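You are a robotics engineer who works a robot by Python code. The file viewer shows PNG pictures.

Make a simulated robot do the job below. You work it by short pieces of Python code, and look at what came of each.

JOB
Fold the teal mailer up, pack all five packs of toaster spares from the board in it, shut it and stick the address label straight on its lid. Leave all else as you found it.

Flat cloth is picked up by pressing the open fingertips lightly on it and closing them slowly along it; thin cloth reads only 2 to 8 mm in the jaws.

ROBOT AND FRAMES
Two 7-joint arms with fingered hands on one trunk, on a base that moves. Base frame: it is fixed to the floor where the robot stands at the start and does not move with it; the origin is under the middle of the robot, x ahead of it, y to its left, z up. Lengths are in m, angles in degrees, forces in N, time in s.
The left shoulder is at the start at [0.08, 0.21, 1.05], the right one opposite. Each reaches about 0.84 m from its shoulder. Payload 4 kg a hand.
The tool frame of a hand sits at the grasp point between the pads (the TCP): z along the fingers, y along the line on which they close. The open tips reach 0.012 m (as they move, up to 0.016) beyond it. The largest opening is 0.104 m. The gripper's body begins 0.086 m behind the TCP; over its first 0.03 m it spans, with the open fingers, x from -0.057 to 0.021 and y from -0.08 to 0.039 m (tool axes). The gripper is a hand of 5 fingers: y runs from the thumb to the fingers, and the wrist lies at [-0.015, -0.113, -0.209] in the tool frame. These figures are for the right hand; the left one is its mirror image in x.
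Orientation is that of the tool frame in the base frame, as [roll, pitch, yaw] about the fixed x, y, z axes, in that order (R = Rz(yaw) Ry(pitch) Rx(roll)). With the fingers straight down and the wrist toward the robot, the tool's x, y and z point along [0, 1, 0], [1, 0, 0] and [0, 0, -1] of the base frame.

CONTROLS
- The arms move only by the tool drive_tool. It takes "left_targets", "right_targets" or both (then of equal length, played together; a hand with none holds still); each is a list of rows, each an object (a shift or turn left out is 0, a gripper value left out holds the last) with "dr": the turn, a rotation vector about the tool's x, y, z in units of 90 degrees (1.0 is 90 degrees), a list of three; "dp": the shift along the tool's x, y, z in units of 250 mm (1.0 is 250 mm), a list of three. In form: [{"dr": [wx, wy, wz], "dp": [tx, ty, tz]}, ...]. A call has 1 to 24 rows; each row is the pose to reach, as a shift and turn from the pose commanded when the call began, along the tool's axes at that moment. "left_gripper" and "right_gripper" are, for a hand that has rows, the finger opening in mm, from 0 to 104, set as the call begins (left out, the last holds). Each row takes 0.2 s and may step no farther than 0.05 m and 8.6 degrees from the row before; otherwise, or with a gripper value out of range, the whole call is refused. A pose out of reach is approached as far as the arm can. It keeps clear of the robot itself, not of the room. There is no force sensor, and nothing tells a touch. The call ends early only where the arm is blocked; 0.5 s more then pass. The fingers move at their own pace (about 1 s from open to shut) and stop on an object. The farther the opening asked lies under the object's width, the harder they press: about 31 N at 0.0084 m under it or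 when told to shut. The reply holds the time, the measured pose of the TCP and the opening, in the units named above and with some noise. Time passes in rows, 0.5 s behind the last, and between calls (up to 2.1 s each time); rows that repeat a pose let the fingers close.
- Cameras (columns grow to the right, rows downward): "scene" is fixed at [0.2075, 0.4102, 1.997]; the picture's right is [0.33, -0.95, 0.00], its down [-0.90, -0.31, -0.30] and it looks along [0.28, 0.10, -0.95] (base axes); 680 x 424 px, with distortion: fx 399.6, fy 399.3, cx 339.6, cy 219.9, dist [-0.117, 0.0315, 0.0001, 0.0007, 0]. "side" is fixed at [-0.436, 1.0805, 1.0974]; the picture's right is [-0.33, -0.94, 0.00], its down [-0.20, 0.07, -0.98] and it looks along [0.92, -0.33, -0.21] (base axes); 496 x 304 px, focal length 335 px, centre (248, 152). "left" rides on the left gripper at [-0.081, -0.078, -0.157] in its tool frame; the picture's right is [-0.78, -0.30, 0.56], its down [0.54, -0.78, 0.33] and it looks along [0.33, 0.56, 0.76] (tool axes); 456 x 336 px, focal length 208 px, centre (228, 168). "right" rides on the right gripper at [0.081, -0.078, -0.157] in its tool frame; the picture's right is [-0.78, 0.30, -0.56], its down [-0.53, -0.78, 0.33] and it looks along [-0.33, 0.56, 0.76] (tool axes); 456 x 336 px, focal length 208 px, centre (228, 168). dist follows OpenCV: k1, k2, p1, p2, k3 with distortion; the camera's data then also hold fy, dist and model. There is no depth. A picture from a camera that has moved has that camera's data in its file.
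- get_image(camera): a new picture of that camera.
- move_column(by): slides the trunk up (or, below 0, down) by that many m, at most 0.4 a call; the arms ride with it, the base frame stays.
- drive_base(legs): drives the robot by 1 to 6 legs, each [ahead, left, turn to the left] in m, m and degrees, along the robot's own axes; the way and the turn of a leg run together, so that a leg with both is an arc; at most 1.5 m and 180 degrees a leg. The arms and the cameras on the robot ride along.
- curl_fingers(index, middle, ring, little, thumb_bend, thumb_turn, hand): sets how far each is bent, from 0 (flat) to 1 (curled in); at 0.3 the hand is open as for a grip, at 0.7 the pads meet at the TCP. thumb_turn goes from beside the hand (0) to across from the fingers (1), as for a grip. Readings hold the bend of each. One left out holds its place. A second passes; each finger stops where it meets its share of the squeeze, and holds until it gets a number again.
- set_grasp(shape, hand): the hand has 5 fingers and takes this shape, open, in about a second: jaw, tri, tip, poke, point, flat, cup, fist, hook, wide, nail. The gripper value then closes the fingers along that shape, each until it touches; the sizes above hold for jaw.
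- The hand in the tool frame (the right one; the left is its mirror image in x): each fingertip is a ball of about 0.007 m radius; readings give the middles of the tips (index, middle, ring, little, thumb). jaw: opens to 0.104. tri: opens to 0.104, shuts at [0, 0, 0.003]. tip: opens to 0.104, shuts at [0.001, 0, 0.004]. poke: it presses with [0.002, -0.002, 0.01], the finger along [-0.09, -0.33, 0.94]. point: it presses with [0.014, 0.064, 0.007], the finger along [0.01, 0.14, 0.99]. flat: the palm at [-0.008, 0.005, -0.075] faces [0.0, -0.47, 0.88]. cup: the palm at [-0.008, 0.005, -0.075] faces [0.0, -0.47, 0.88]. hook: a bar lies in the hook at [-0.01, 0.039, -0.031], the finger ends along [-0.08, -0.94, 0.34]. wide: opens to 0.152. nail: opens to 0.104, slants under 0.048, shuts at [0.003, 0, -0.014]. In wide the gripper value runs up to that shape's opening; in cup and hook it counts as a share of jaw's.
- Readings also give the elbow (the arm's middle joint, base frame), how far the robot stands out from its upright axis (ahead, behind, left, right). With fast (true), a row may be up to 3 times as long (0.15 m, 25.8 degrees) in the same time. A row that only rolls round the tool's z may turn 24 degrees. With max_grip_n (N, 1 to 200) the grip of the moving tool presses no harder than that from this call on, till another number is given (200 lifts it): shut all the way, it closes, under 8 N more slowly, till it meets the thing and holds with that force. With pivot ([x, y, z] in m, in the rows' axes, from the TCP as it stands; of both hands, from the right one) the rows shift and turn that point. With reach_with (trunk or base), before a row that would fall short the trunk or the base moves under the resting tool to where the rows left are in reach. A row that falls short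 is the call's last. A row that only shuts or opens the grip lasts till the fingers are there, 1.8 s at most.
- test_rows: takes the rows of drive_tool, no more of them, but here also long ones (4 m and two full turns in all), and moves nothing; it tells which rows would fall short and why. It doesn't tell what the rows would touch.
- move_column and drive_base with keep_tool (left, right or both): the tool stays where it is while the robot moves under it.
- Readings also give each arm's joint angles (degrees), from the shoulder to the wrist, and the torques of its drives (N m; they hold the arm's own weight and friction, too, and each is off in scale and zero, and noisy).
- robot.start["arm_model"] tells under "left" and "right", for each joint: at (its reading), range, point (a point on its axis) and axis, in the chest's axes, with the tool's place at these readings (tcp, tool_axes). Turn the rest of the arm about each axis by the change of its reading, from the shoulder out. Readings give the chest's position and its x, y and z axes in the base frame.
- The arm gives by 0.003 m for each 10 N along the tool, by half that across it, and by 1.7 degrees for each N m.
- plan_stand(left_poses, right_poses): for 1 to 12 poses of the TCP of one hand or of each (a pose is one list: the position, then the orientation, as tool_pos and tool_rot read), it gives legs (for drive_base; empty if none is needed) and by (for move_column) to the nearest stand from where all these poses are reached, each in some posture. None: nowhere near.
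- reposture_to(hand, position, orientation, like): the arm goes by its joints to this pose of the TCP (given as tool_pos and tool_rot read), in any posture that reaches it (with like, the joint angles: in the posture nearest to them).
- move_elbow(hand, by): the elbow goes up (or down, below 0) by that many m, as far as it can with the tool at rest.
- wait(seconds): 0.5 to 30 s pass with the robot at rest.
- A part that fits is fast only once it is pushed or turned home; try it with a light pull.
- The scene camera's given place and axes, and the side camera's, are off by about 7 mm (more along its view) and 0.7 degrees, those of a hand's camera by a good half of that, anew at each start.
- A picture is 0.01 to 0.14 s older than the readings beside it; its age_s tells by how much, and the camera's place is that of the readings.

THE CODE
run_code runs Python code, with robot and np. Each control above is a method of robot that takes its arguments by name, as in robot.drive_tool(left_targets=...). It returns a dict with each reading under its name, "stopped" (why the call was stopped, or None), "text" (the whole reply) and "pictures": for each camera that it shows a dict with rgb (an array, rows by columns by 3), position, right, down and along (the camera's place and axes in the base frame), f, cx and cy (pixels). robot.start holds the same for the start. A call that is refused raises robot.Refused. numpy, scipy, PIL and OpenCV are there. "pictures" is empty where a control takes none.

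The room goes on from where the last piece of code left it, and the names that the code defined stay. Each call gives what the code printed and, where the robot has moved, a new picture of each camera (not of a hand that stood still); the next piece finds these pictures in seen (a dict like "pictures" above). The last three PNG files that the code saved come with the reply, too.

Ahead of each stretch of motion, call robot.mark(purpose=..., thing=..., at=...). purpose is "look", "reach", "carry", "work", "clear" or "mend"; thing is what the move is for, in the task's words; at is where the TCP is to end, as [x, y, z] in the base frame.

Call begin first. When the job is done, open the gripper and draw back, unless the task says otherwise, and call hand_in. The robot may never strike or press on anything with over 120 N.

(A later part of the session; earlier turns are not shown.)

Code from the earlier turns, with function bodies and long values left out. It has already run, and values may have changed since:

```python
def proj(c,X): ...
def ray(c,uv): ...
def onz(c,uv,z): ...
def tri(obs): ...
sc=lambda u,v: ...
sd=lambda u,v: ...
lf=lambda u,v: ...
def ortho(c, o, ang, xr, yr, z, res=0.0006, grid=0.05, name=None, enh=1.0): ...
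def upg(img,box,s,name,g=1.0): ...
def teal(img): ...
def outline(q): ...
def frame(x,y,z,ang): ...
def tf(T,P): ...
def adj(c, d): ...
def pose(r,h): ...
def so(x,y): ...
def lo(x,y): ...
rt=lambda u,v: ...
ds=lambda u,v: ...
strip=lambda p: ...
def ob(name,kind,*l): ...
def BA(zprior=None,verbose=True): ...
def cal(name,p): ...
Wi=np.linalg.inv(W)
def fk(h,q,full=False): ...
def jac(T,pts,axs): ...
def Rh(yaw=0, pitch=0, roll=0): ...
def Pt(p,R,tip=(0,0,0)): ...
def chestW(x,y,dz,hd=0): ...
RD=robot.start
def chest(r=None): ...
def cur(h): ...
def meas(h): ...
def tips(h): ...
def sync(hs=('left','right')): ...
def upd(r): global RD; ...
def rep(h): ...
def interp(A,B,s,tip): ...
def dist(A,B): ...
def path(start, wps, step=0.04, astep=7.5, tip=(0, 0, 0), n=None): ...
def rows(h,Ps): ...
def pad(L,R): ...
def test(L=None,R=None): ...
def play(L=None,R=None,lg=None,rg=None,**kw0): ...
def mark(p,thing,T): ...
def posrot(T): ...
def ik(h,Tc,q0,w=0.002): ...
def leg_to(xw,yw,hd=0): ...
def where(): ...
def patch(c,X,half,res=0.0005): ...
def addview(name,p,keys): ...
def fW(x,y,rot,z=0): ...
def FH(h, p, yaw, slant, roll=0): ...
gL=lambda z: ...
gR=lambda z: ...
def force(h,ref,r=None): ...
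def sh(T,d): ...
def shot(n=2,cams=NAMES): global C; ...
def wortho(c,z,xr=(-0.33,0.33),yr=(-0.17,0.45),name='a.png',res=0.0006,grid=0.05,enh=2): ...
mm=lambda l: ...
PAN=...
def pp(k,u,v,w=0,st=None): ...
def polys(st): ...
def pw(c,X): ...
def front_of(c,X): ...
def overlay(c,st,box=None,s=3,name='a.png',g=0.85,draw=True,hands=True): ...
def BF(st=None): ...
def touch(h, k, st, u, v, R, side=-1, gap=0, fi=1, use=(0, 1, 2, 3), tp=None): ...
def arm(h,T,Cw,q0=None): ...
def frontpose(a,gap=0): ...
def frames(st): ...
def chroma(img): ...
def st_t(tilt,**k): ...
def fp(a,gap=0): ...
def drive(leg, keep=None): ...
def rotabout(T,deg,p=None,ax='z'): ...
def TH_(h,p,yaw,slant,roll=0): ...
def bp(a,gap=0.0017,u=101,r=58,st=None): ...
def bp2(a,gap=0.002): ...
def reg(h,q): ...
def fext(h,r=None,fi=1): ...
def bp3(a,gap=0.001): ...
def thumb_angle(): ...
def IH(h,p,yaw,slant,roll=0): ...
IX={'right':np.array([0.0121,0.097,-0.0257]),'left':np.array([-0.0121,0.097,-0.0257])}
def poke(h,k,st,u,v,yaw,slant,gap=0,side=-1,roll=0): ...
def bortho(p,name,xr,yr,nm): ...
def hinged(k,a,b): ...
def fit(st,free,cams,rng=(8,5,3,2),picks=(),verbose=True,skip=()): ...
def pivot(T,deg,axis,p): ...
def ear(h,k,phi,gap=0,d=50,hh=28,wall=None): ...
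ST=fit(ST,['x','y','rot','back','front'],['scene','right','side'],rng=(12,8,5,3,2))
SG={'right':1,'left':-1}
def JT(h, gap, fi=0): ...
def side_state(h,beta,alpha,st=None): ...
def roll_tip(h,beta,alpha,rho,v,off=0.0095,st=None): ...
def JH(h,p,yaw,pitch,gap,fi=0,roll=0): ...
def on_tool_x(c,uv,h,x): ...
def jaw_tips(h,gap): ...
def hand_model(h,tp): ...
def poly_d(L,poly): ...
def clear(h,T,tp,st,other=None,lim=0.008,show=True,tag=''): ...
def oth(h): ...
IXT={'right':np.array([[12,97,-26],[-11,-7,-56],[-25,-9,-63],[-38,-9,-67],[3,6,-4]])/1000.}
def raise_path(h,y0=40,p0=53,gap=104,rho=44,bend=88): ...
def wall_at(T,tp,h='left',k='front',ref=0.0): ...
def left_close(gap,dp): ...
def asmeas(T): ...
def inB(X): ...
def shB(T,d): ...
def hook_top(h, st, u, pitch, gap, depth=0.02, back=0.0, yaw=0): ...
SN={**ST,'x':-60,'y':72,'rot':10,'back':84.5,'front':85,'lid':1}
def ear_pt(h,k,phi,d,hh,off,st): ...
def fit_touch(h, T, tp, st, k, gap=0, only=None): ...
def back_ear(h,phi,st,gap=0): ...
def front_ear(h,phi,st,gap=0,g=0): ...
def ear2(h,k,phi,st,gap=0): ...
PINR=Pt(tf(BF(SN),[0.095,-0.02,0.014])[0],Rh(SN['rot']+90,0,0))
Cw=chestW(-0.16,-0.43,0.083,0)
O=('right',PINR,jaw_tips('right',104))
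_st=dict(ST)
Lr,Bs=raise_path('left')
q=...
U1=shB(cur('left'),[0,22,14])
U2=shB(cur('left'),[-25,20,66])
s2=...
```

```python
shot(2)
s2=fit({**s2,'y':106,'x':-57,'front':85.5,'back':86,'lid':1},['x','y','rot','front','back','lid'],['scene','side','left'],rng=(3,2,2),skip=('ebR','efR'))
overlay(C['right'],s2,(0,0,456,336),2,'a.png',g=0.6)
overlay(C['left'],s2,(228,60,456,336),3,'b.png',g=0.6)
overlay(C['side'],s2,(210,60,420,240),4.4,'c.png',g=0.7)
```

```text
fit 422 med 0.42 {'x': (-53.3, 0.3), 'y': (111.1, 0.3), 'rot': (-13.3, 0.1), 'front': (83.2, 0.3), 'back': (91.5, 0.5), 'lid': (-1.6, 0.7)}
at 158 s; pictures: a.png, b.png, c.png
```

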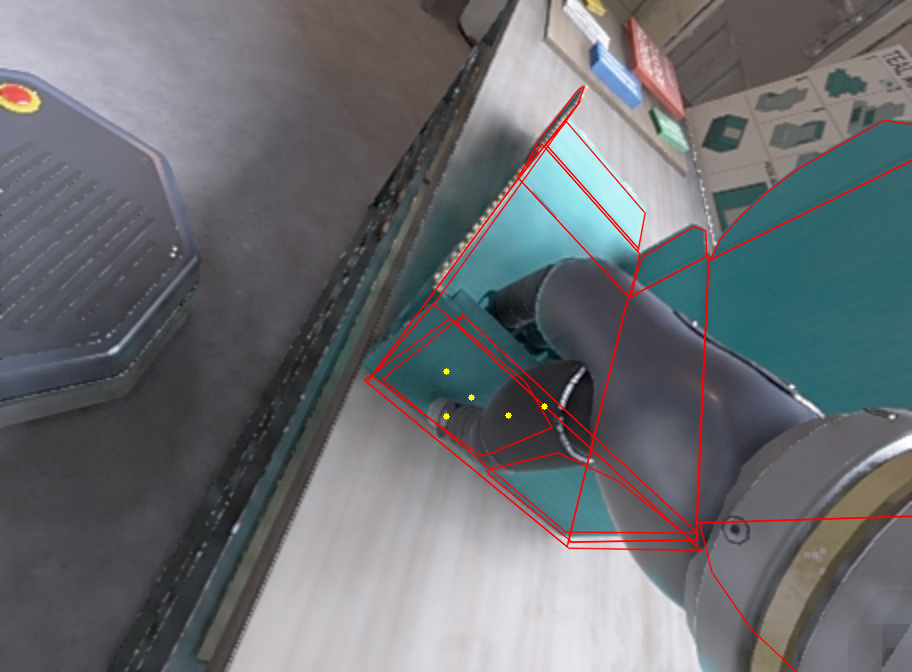

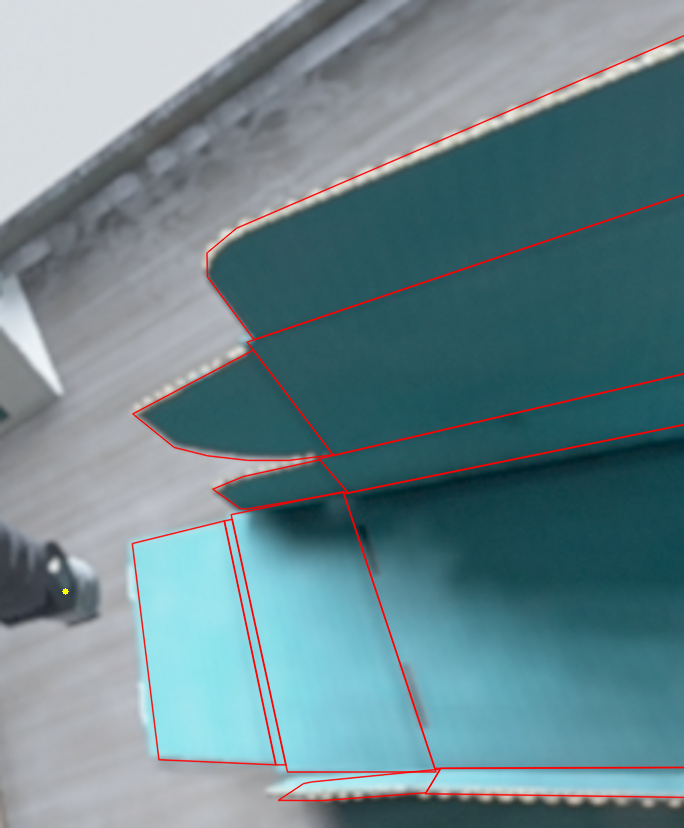

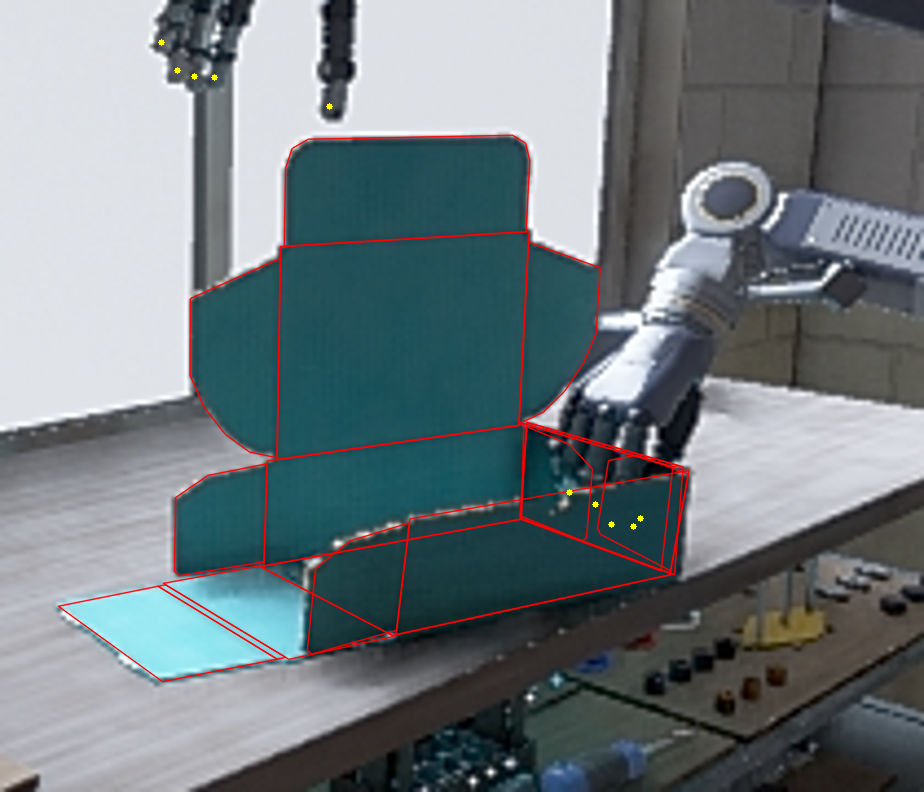

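```python
s3=fit({**s2,'front':86,'back':87,'tilt':3,'z':4,'x':-57},['x','y','rot','tilt','roll','z','front','back','lid','oL'],['scene','side','left','right'],rng=(6,4,3,2),skip=('ebR','efR'))
overlay(C['right'],s3,(130,20,400,300),3.2,'a.png',g=0.6)
overlay(C['side'],s3,(210,60,420,240),4.4,'c.png',g=0.7)
```

```text
fit 578 med 0.54 {'x': (-57.7, 0.3), 'y': (111.4, 0.4), 'rot': (-13.5, 0.1), 'tilt': (-0.3, 0.2), 'roll': (0.6, 0.1), 'z': (-0.3, 0.4), 'front': (81.6, 0.4), 'back': (91.0, 0.4), 'lid': (0.2, 0.5), 'oL': (-0.3, 0.3)}
at 158 s; pictures: a.png, c.png
```

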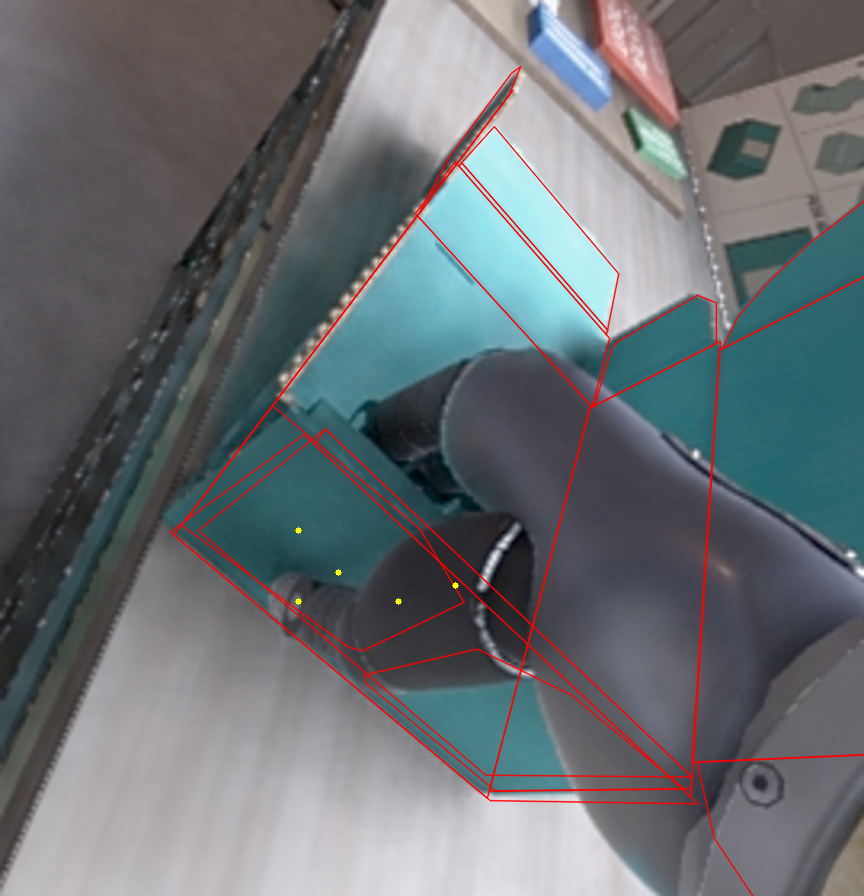

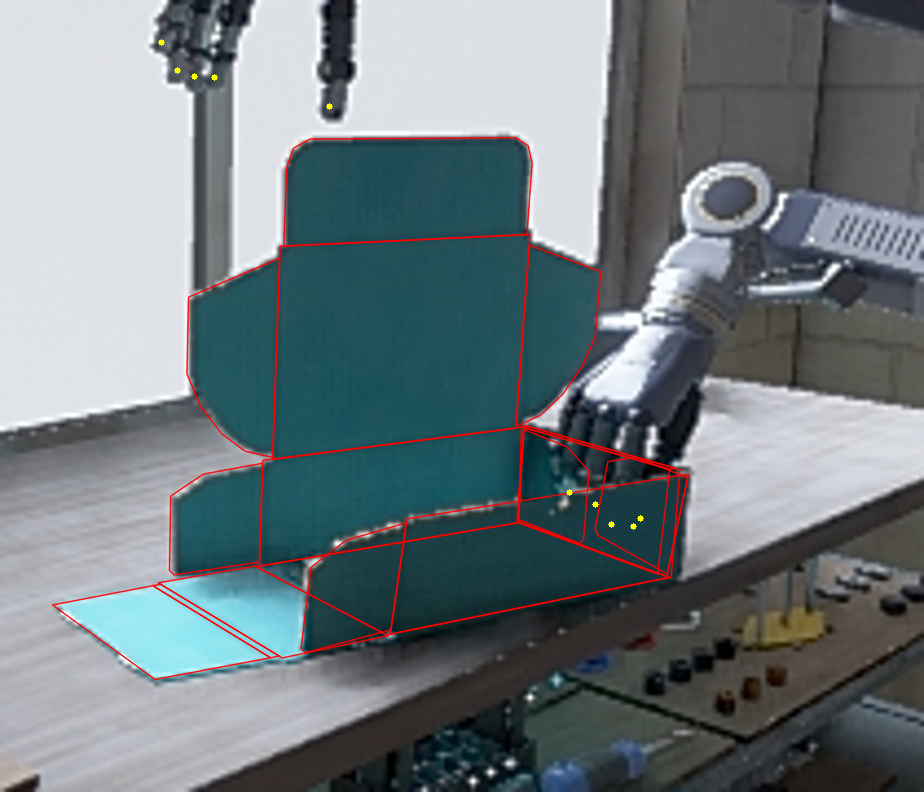

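```python
ST.update(s3); ST.update(x=-56.5,y=110,rot=-13.4,front=85,back=89.5,lid=0.5,tilt=0,roll=0,z=0,oL=0)
pv=meas('right')[:3,3].copy(); pv[2]=0
def swung(a):
    M=rotabout(BF(),a,pv); return {**ST,'x':M[0,3]*1000,'y':M[1,3]*1000,'rot':ST['rot']+a}
def behind_ear(st,yaw,sl,gap,hh=44):
    T=poke('left','ebL',st,-(120.2+46),76.7+hh,-yaw,sl,0)
    return fit_touch('left',T,IXT['left'],st,'ebL',gap)
Aa=np.linspace(0,21.5,7); Sw=[]
for a in Aa:
    T,nm=behind_ear(swung(a),np.interp(a,[0,21.5],[66,86]),np.interp(a,[0,21.5],[52,46]),0.001,np.interp(a,[0,21.5],[46,40])); Sw.append(T); print(nm,end=' ')
    clear('left',T,IXT['left'],swung(a),oth('left'),lim=0.02)
b0=shB(Sw[0],[-4,14,0]); b1=shB(Sw[0],[-30,16,55]); b2=shB(Sw[0],[-70,0,140]); b2[:3,:3]=interp(cur('left'),Sw[0],0.75,(0,0,0))[:3,:3]
Lp=path(cur('left'),[(b2,0.047),(b1,0.04),(b0,0.022)],tip=IX['left'])
for i,T in enumerate(Lp): clear('left',T,IXT['left'],ST,oth('left'),lim=0.025,tag=str(i))
Rw=[rotabout(cur('right'),a*11/21.5,pv) for a in Aa]
test(Lp+Sw,[cur('right')]*len(Lp)+Rw); print(swung(21.5)['x'],swung(21.5)['y'])
```

```text
i2  ebL:1(i2)
i2  ebL:1(i2)
i2  ebL:1(i2)
i2  ebL:1(i2)
i2  ebL:1(i2)
i2  ebL:1(i2)
i2  ebL:1(i2)
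0 
1 
2 
3 
4 
5 
6 
7 
8 
9 
10 
11 
12 
13 ebL:20(i2)
14 ebL:14(i2)
left hand would fall short: row 11, 12, 13, 14, 15, 16 (row 11: joint 4 at its end (1 is at the shoulder); short by 0.029 m and 7.0 degrees; another posture of the arm reaches the last pose; with reach_with the robot looks for a place from which the rows are in reach)
left fingertips at the last pose, as now bent (base frame): [[0.35, 0.791, 0.785], [0.363, 0.801, 0.785], [0.377, 0.809, 0.789], [0.394, 0.813, 0.805], [0.297, 0.876, 0.819]]
right fingertips at the last pose, as now bent (base frame): [[0.397, 0.441, 0.789], [0.414, 0.448, 0.786], [0.432, 0.454, 0.796], [0.438, 0.471, 0.804], [0.413, 0.427, 0.789]]
-73.16529026533512 63.6561864861841
at 158 s; pictures: scene, side
```

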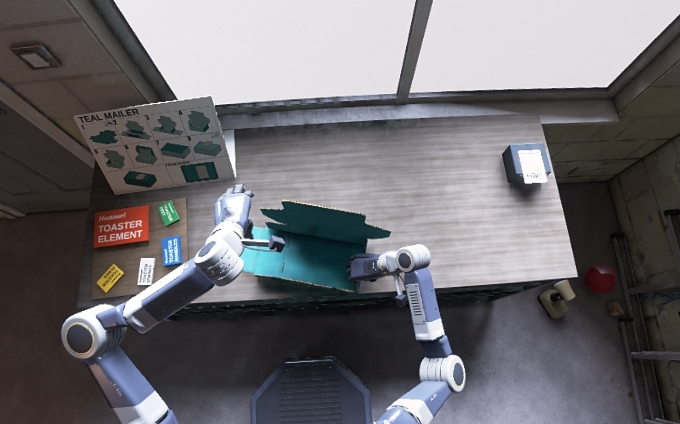

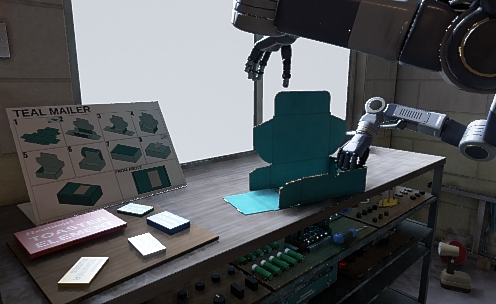

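```python
Sw=[]
for a in Aa:
    T,nm=behind_ear(swung(a),np.interp(a,[0,21.5],[44,84]),np.interp(a,[0,21.5],[54,46]),0.001,np.interp(a,[0,21.5],[48,40])); Sw.append(T); print(nm,inB(tf(T,IX['left'])),end=' ')
    clear('left',T,IXT['left'],swung(a),oth('left'),lim=0.02)
b0=shB(Sw[0],[-3,10,2]); b1=shB(Sw[0],[-32,6,50]); b2=shB(Sw[0],[-80,-25,135]); b2[:3,:3]=interp(cur('left'),Sw[0],0.8,(0,0,0))[:3,:3]
Lp=path(cur('left'),[(b2,0.047),(b1,0.04),(b0,0.022)],tip=IX['left'])
for i,T in enumerate(Lp): clear('left',T,IXT['left'],ST,oth('left'),lim=0.025,tag=str(i))
test(Lp+Sw,[cur('right')]*len(Lp)+Rw)
Cw=Wi@chest(RD); q=RD['left_joint angles']
for T in (b2,b1,b0,Sw[3],Sw[-1]): q=arm('left',T,Cw,q)
```

```text
i2 [[-165.4   99.9   48.1]]  ebL:1(i2) wL:14(palm)
i2 [[-173.5   80.8   46.8]]  ebL:1(i2) wL:19(palm)
i2 [[-180.3   60.8   45.4]]  ebL:1(i2)
i2 [[-185.8   40.2   44.1]]  ebL:1(i2)
i2 [[-189.8   19.    42.8]]  ebL:1(i2)
i2 [[-192.2   -2.7   41.5]]  ebL:1(i2)
i2 [[-193.1  -24.7   40.2]]  ebL:1(i2)
0 
1 
2 
3 
4 
5 
6 
7 
8 
9 
10 wL:23(i1)
11 ebL:19(i2) wL:20(i1)
12 ebL:11(i2) wL:14(palm)
every row is in reach
left fingertips at the last pose, as now bent (base frame): [[0.348, 0.79, 0.785], [0.362, 0.801, 0.785], [0.376, 0.809, 0.789], [0.392, 0.814, 0.805], [0.293, 0.873, 0.819]]
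right fingertips at the last pose, as now bent (base frame): [[0.397, 0.441, 0.789], [0.414, 0.448, 0.786], [0.432, 0.454, 0.796], [0.438, 0.471, 0.804], [0.413, 0.427, 0.789]]
left [ 25.  89. -69.  45.  80. -86. -27.] 0.0 elbow [-0.51 -0.1   0.36] wrist [-0.4   0.17  0.44]
left [  5.  84. -64.  18.  72. -85. -46.] 0.0001 elbow [-0.41 -0.07  0.33] wrist [-0.33  0.22  0.36]
left [  0.  80. -62.  15.  69. -79. -45.] 0.0001 elbow [-0.39 -0.07  0.31] wrist [-0.3   0.22  0.31]
left [ 21.  73. -72.  47.  76. -80. -45.] 0.0 elbow [-0.49 -0.1   0.28] wrist [-0.35  0.17  0.29]
left [ 34.  69. -77.  62.  81. -80. -52.] 0.0 elbow [-0.54 -0.14  0.26] wrist [-0.4   0.12  0.28]
at 158 s; pictures: scene, side
```

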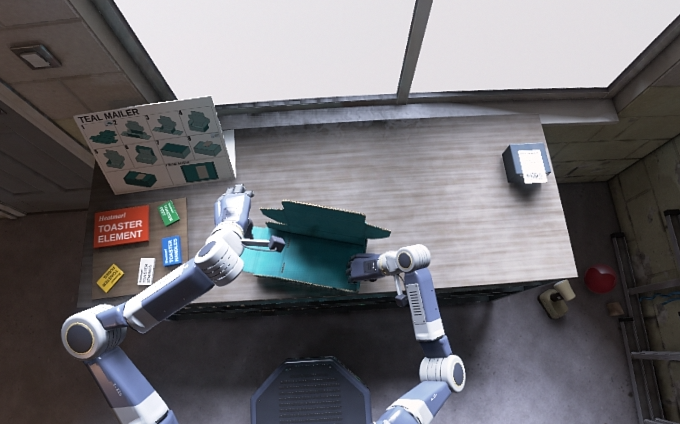

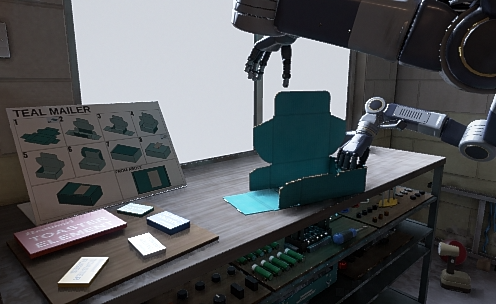

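```python
mark('reach','left back ear of the mailer',b0)
upd(robot.curl_fingers(index=0,middle=1,ring=1,little=1,thumb_bend=0.75,thumb_turn=1,hand='left'))
ok=play(Lp)
rep('left')
if ok:
    mark('carry','mailer: swing its left flap over the table edge',Sw[-1])
    ok=play(Sw,Rw,rg=4)
rep('left'); rep('right'); print(fext('right'),fext('left',fi=0))
shot(2)
s2=fit(swung(20),['x','y','rot','front','back','lid','ebL'],['scene','side','right'],rng=(10,8,6,4,3,2),skip=('ebR','efR'))
overlay(C['scene'],s2,(200,190,440,330),3.8,'a.png',g=0.8)
overlay(C['left'],s2,(0,0,456,336),2,'b.png',g=0.6)
overlay(C['side'],s2,(210,60,420,240),4.4,'c.png',g=0.7)
```

```text
left t 162.7 tcp [-282.5  213.7   69.2] err [ 1.8  0.6 -0.3] [-0.  -0.1 -0.1] gap 0.0786 bend [0.0, 1.0, 1.0, 1.0, 0.83, 0.98]
   q [1.5, 81.7, -76.7, 16.7, 82.6, -77.5, -43.5] tau [0.47, 18.16, 1.24, 1.13, 0.28, 0.12, 0.16] elbow [-0.4  -0.07  0.33]
   tips [[-193.9, 256.0, 49.8], [-271.8, 232.1, 123.3], [-280.3, 244.6, 129.9], [-284.6, 255.4, 134.1], [-276.5, 214.1, 70.2]]
left t 164.7 tcp [-346.1  118.    48.3] err [ 4.2 -0.   2.6] [ 0.  -0.1  0.2] gap 0.079 bend [0.0, 1.0, 1.0, 1.0, 0.83, 0.98]
   q [35.0, 72.7, -82.3, 63.7, 85.5, -76.1, -49.6] tau [-0.07, 14.28, 4.49, 1.11, 0.49, -0.04, 0.13] elbow [-0.55 -0.14  0.29]
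   tips [[-245.7, 131.4, 42.8], [-337.6, 130.2, 104.6], [-342.7, 144.5, 111.0], [-344.0, 155.9, 115.5], [-340.5, 116.5, 50.0]]
right t 164.7 tcp [56.  43.2 32.5] err [-2.9  0.5 -0.5] [-0.2  0.1  0.5] gap 0.0079 bend [0.64, 0.62, 0.64, 0.66, 0.71, 1.0]
   q [46.4, 52.8, -61.0, 68.2, 83.9, -96.0, -85.2] tau [-0.3, 9.13, 3.54, 5.61, 0.73, 0.18, -0.01] elbow [ 0.23 -0.21  0.19]
   tips [[40.1, 34.1, 29.4], [39.7, 51.8, 27.1], [36.4, 68.2, 33.5], [36.6, 82.9, 45.4], [59.1, 42.6, 30.6]]
[ 1.2  0.2 -0.3] [ 2.3  1.1 -3.7]
fit 565 med 0.68 {'x': (-74.0, 0.2), 'y': (66.5, 0.2), 'rot': (4.9, 0.1), 'front': (85.9, 0.2), 'back': (86.6, 0.4), 'lid': (4.5, 0.5), 'ebL': (9.3, 0.5)}
at 165 s; pictures: scene, right, left, side, a.png, b.png, c.png
```

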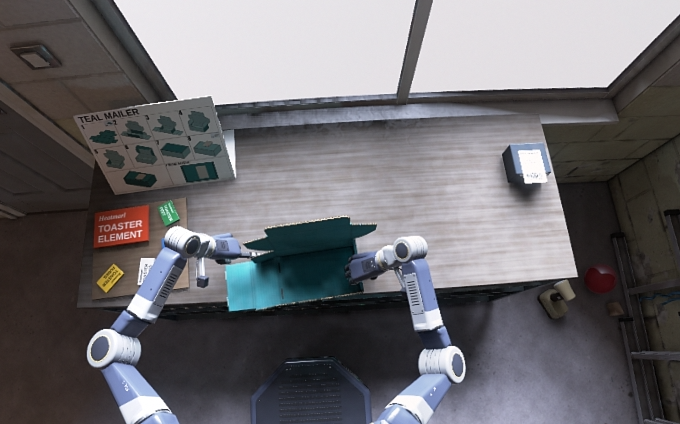

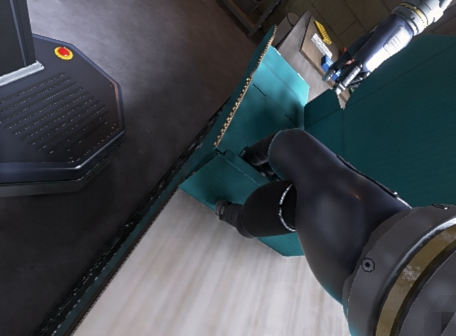

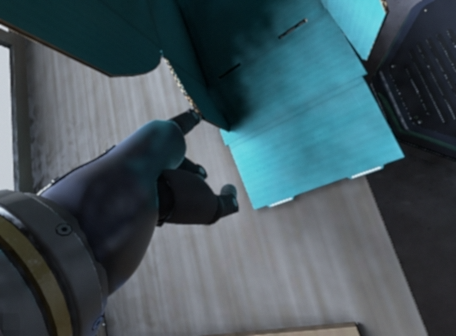

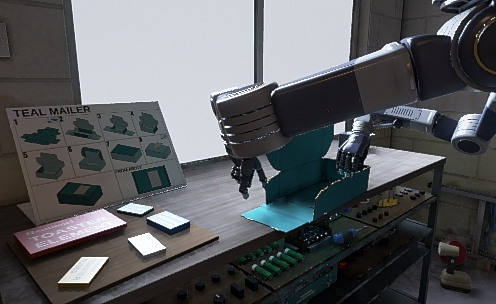

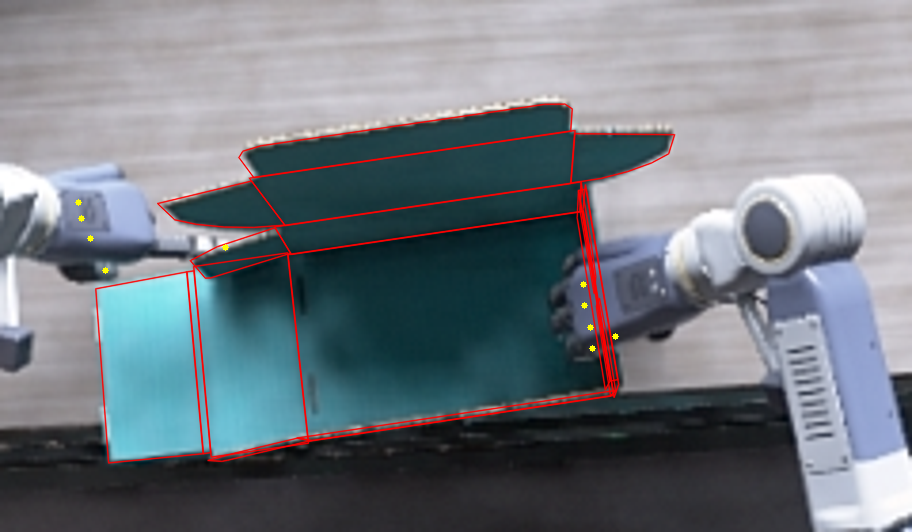

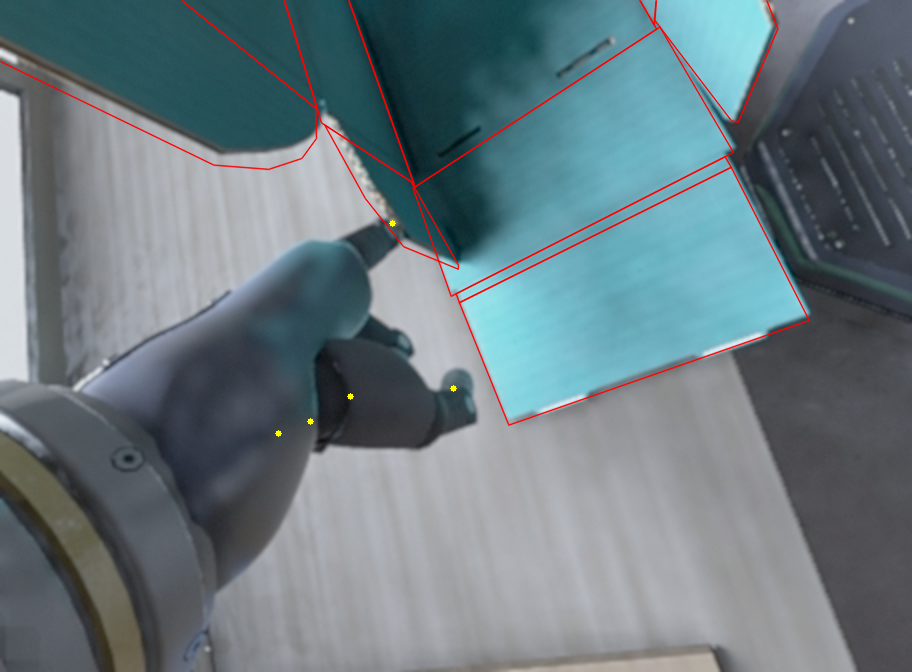

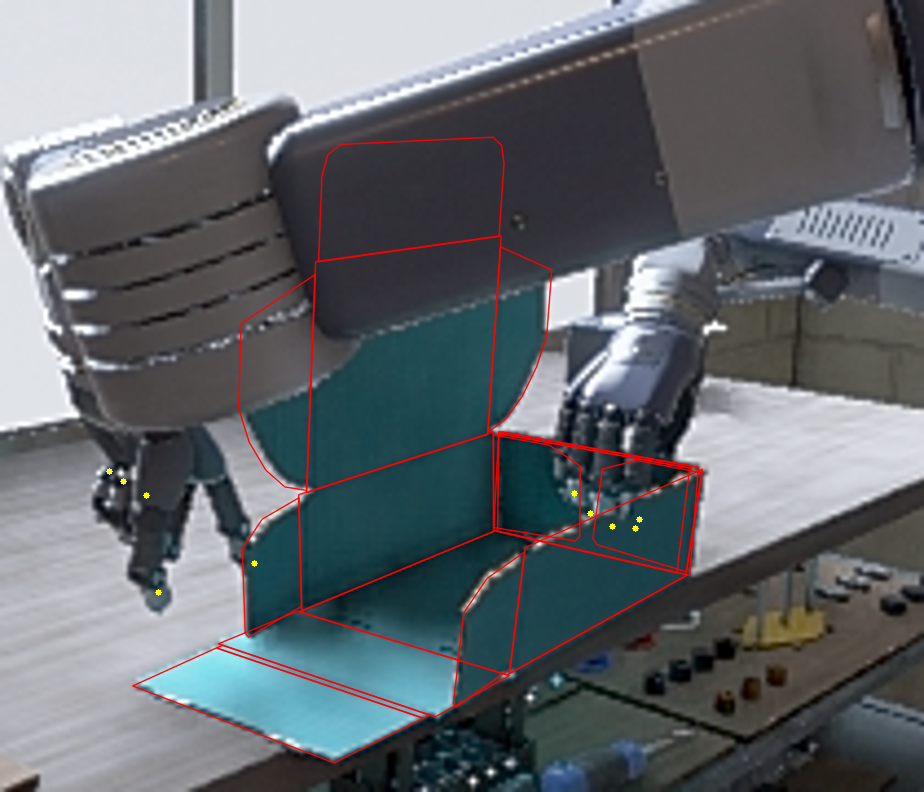

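```python
ST.update(s2)
Ln=sh(cur('left'),[0,-0.020,0]); Rn=sh(cur('right'),[0,-0.012,0])
mark('carry','mailer: swing its left flap over the table edge',Ln)
play(path(cur('left'),[Ln],n=2),path(cur('right'),[Rn],n=2))
shot(1)
s2=fit({**ST,'y':ST['y']-14,'rot':6},['x','y','rot','front','back','lid','ebL'],['scene','side','right'],rng=(8,6,4,3,2),skip=('ebR','efR'))
ST.update(s2)
PIN=Pt(tf(BF(),[0.098,-0.012,0.0195])[0],Rh(ST['rot']+90,-4,0))
clear('right',PIN,jaw_tips('right',104),ST,lim=0.02,tag='pin')
print(inB(tf(PIN,jaw_tips('right',104))).tolist(), inB(meas('right')[:3,3]))
```

```text
fit 560 med 0.61 {'x': (-73.1, 0.2), 'y': (50.3, 0.1), 'rot': (6.4, 0.1), 'front': (85.7, 0.2), 'back': (86.0, 0.4), 'lid': (5.1, 0.5), 'ebL': (9.6, 0.5)}
pin base:0(i3) efR:13(t1) oR:5(t1) sR:5(t1) iR:9(t1) table:1(i3)
[[39.4, -18.0, 11.4], [39.4, -1.0, 11.4], [39.1, 16.0, 15.4], [38.2, 31.0, 29.4], [157.1, -12.0, 20.6]] [[126.4 -34.5  32.6]]
at 167 s; pictures: scene, right, left, side
```

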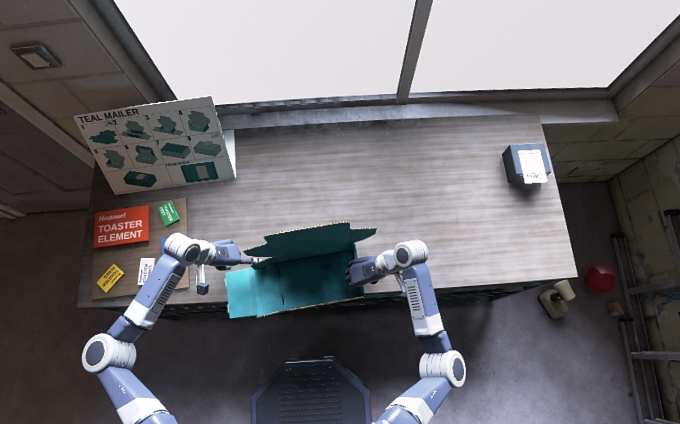

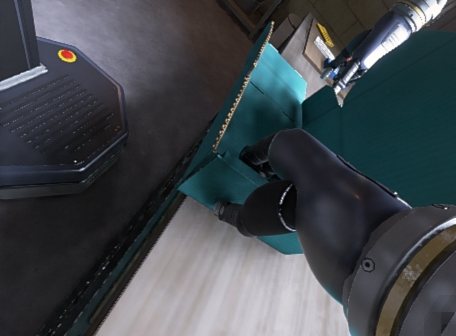

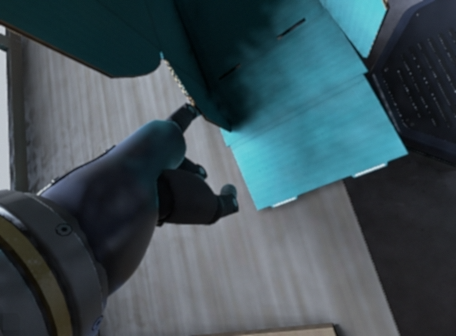

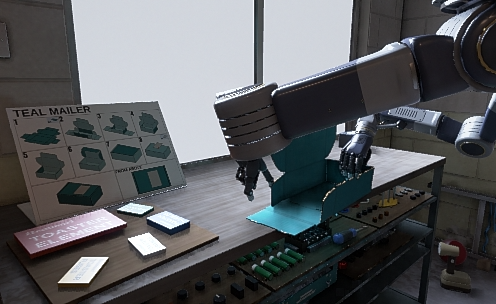

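```python
Ln=shB(cur('left'),[0,11,0])
PINa=shB(PIN,[-1,0,9]); PINc=shB(PIN,[-1,0,-7.5])
c0=cur('right'); Rp=[c0,c0]+path(c0,[PINa],n=3)+path(PINa,[PINc],n=2)
mark('reach','floor of the mailer: pin it',PINc)
play([Ln]*len(Rp),Rp,rg=104,max_grip_n=200)
rep('right'); print(fext('right'),fext('left',fi=0))
shot(2)
s2=fit({**ST,'ebL':4},['x','y','rot','front','back','lid','ebL'],['scene','side','right'],rng=(8,6,4,3,2),skip=('ebR','efR'))
overlay(C['scene'],s2,(200,190,440,330),3.8,'a.png',g=0.8)
overlay(C['right'],s2,(100,0,420,300),3,'b.png',g=0.6,draw=False)
overlay(C['side'],s2,(280,110,400,230),7.5,'c.png',g=0.55,draw=False)
```

```text
right t 169.1 tcp [21.4 49.9 19.2] err [-3.3  0.7  7.2] [0.  1.4 0.1] gap 0.0965 bend [0.3, 0.31, 0.3, 0.3, 0.33, 0.97]
   q [41.7, 51.4, -62.5, 70.5, 78.1, -90.9, -78.4] tau [-2.96, 4.38, 0.12, 1.54, -0.69, 0.16, -0.22] elbow [ 0.21 -0.21  0.18]
   tips [[-37.0, 37.2, 13.5], [-37.4, 54.0, 12.6], [-40.7, 70.7, 15.2], [-41.0, 86.8, 35.5], [81.2, 56.7, 20.7]]
[ 5.8 -0.5 15.2] [ 2.   0.5 -3.3]
fit 514 med 0.61 {'x': (-80.1, 0.2), 'y': (56.7, 0.2), 'rot': (7.5, 0.1), 'front': (81.1, 0.3), 'back': (90.4, 0.3), 'lid': (0.4, 0.5), 'ebL': (1.1, 0.4)}
at 172 s; pictures: scene, right, left, side, a.png, b.png, c.png
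```

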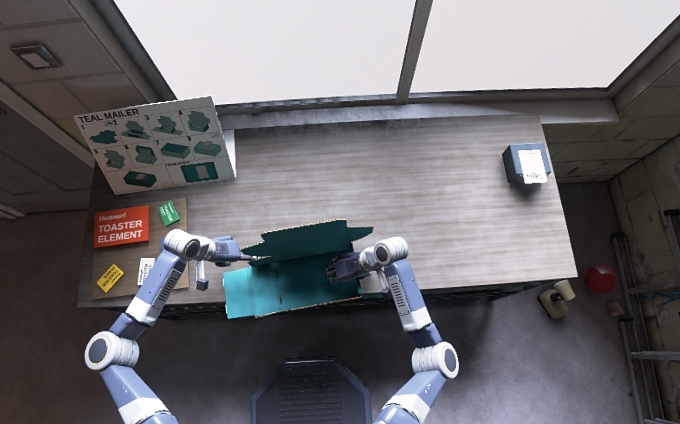

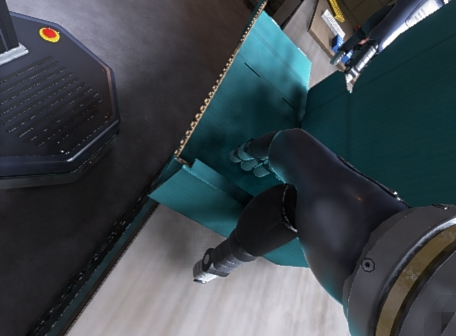

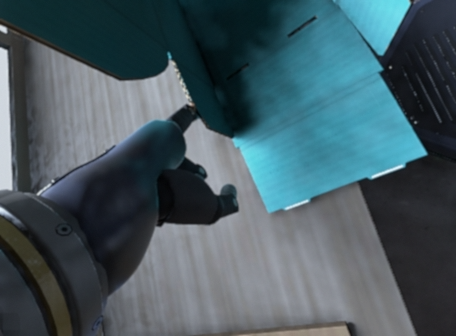

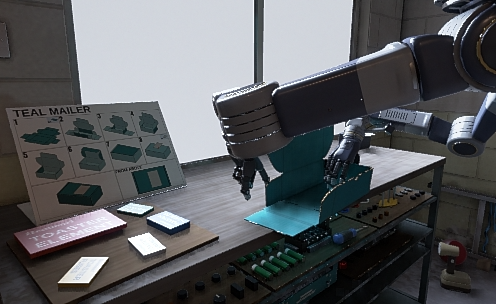

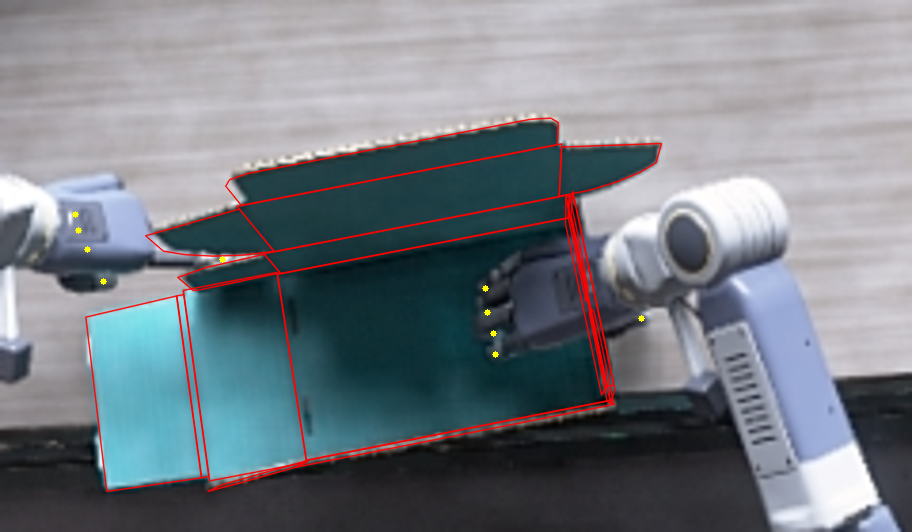

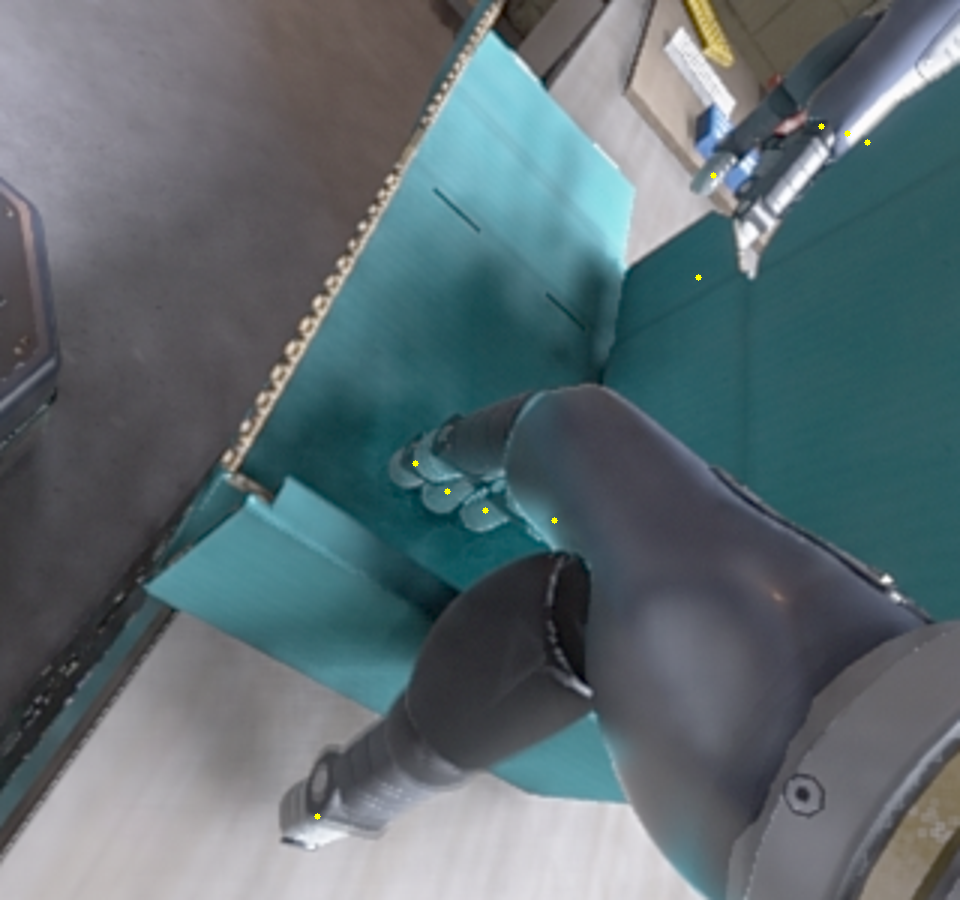

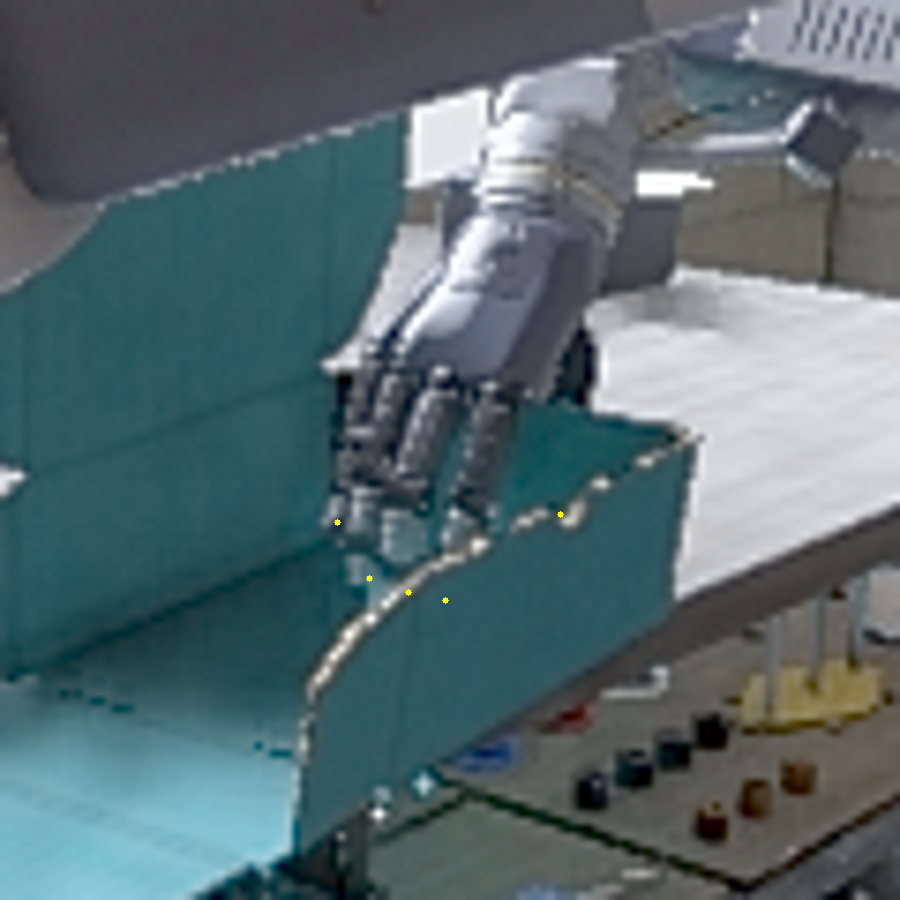

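```python
s3=fit({**s2,'y':53,'front':84,'back':87.5},['x','y','rot','back','lid','ebL'],['scene','side','left'],rng=(4,3,2),skip=('ebR','efR'))
ST.update(s3); ST.update(x=(s3['x']+s2['x'])/2)
def ear2(h,k,phi,st,gap=0):
    s=SG[h]; back=k[1]=='b'
    yaw=np.interp(phi,[0,70,165],[86,86,46] if back else [48,62,100])
    sl=np.interp(phi,[0,90,165],[45,46,50] if back else [46,54,60])
    hh=np.interp(phi,[0,90,165],[38,38,46] if back else [34,42,48])
    return poke(h,k,{**st,k:phi},s*(120.2+52),(76.7+hh)*(1 if back else -1),s*yaw,sl,gap)
Ph=np.linspace(12,163,13)
Lp=[ear2('left','ebL',a,ST) for a in Ph]
for T,a in zip(Lp,Ph): clear('left',T,IXT['left'],{**ST,'ebL':a},oth('left'),lim=0.02,tag=str(round(a)))
P=path(cur('left'),Lp,step=0.016,astep=7.5,tip=IX['left']); print(len(P)); test(P)
```

```text
fit 442 med 0.62 {'x': (-81.8, 0.2), 'y': (54.1, 0.3), 'rot': (7.1, 0.1), 'back': (89.2, 0.4), 'lid': (1.3, 0.6), 'ebL': (2.4, 0.4)}
12 ebL:0(i3)
25 ebL:1(i3)
37 ebL:1(i3)
50 ebL:1(i3)
62 ebL:1(i3)
75 ebL:1(i3)
88 ebL:1(i3)
100 ebL:1(i3) wL:16(palm)
113 ebL:1(i3) wL:13(palm)
125 ebL:1(i3) wL:12(palm)
138 ebL:1(i3) wL:12(palm)
150 ebL:1(i3) wL:11(palm)
163 back:16(i3) ebL:1(i3) wL:8(palm)
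12
every row is in reach
left fingertips at the last pose, as now bent (base frame): [[0.377, 0.65, 0.805], [0.304, 0.695, 0.874], [0.307, 0.709, 0.88], [0.312, 0.719, 0.884], [0.292, 0.685, 0.82]]
at 172 s; pictures: scene, side
```

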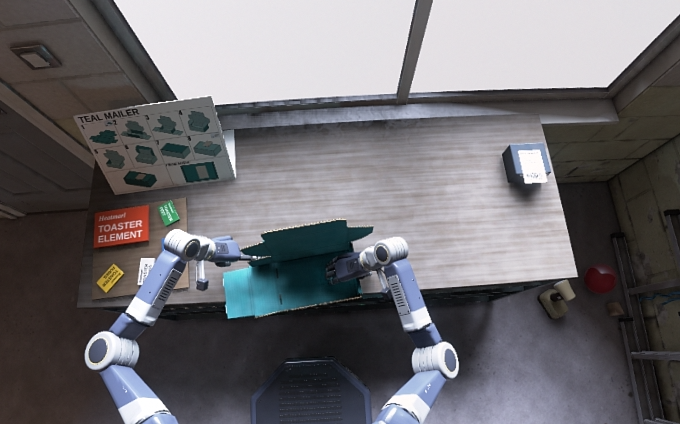

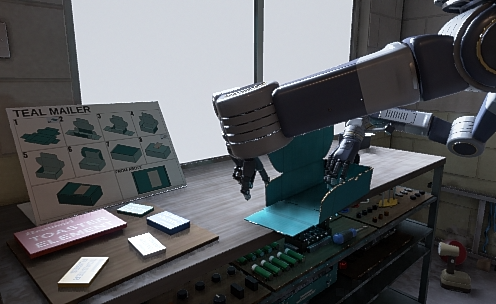

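```python
mark('work','left back ear of the mailer',P[-1])
ok=play(P)
rep('left'); print(fext('right'),fext('left',fi=0))
shot(1)
s2=fit({**ST,'ebL':158,'back':85},['x','y','rot','front','back','lid','ebL'],['scene','side','right','left'],rng=(6,4,3,2),skip=('ebR','efR'))
overlay(C['left'],s2,(0,0,456,336),2,'a.png',g=0.6)
overlay(C['right'],s2,(200,0,420,200),4,'b.png',g=0.5)
```

```text
left t 175.2 tcp [-232.7   29.    60.6] err [0.6 1.2 1.9] [-0.1 -0.1 -0.1] gap 0.0761 bend [0.01, 1.0, 1.0, 1.0, 0.83, 0.98]
   q [29.4, 72.4, -87.3, 88.8, 67.3, -77.9, 19.6] tau [0.96, 12.42, 5.09, 1.21, -0.32, 0.26, 0.21] elbow [-0.53 -0.12  0.28]
   tips [[-169.5, 100.5, 46.6], [-230.6, 46.9, 115.9], [-242.8, 55.8, 122.4], [-250.4, 64.6, 126.7], [-227.3, 31.2, 62.0]]
[ 2.5  0.2 13.5] [ 2.9  0.5 -4.3]
fit 565 med 0.65 {'x': (-81.8, 0.1), 'y': (51.1, 0.2), 'rot': (7.4, 0.0), 'front': (85.0, 0.2), 'back': (81.8, 0.3), 'lid': (4.6, 0.4), 'ebL': (151.3, 0.5)}
at 176 s; pictures: scene, left, side, a.png, b.png
```

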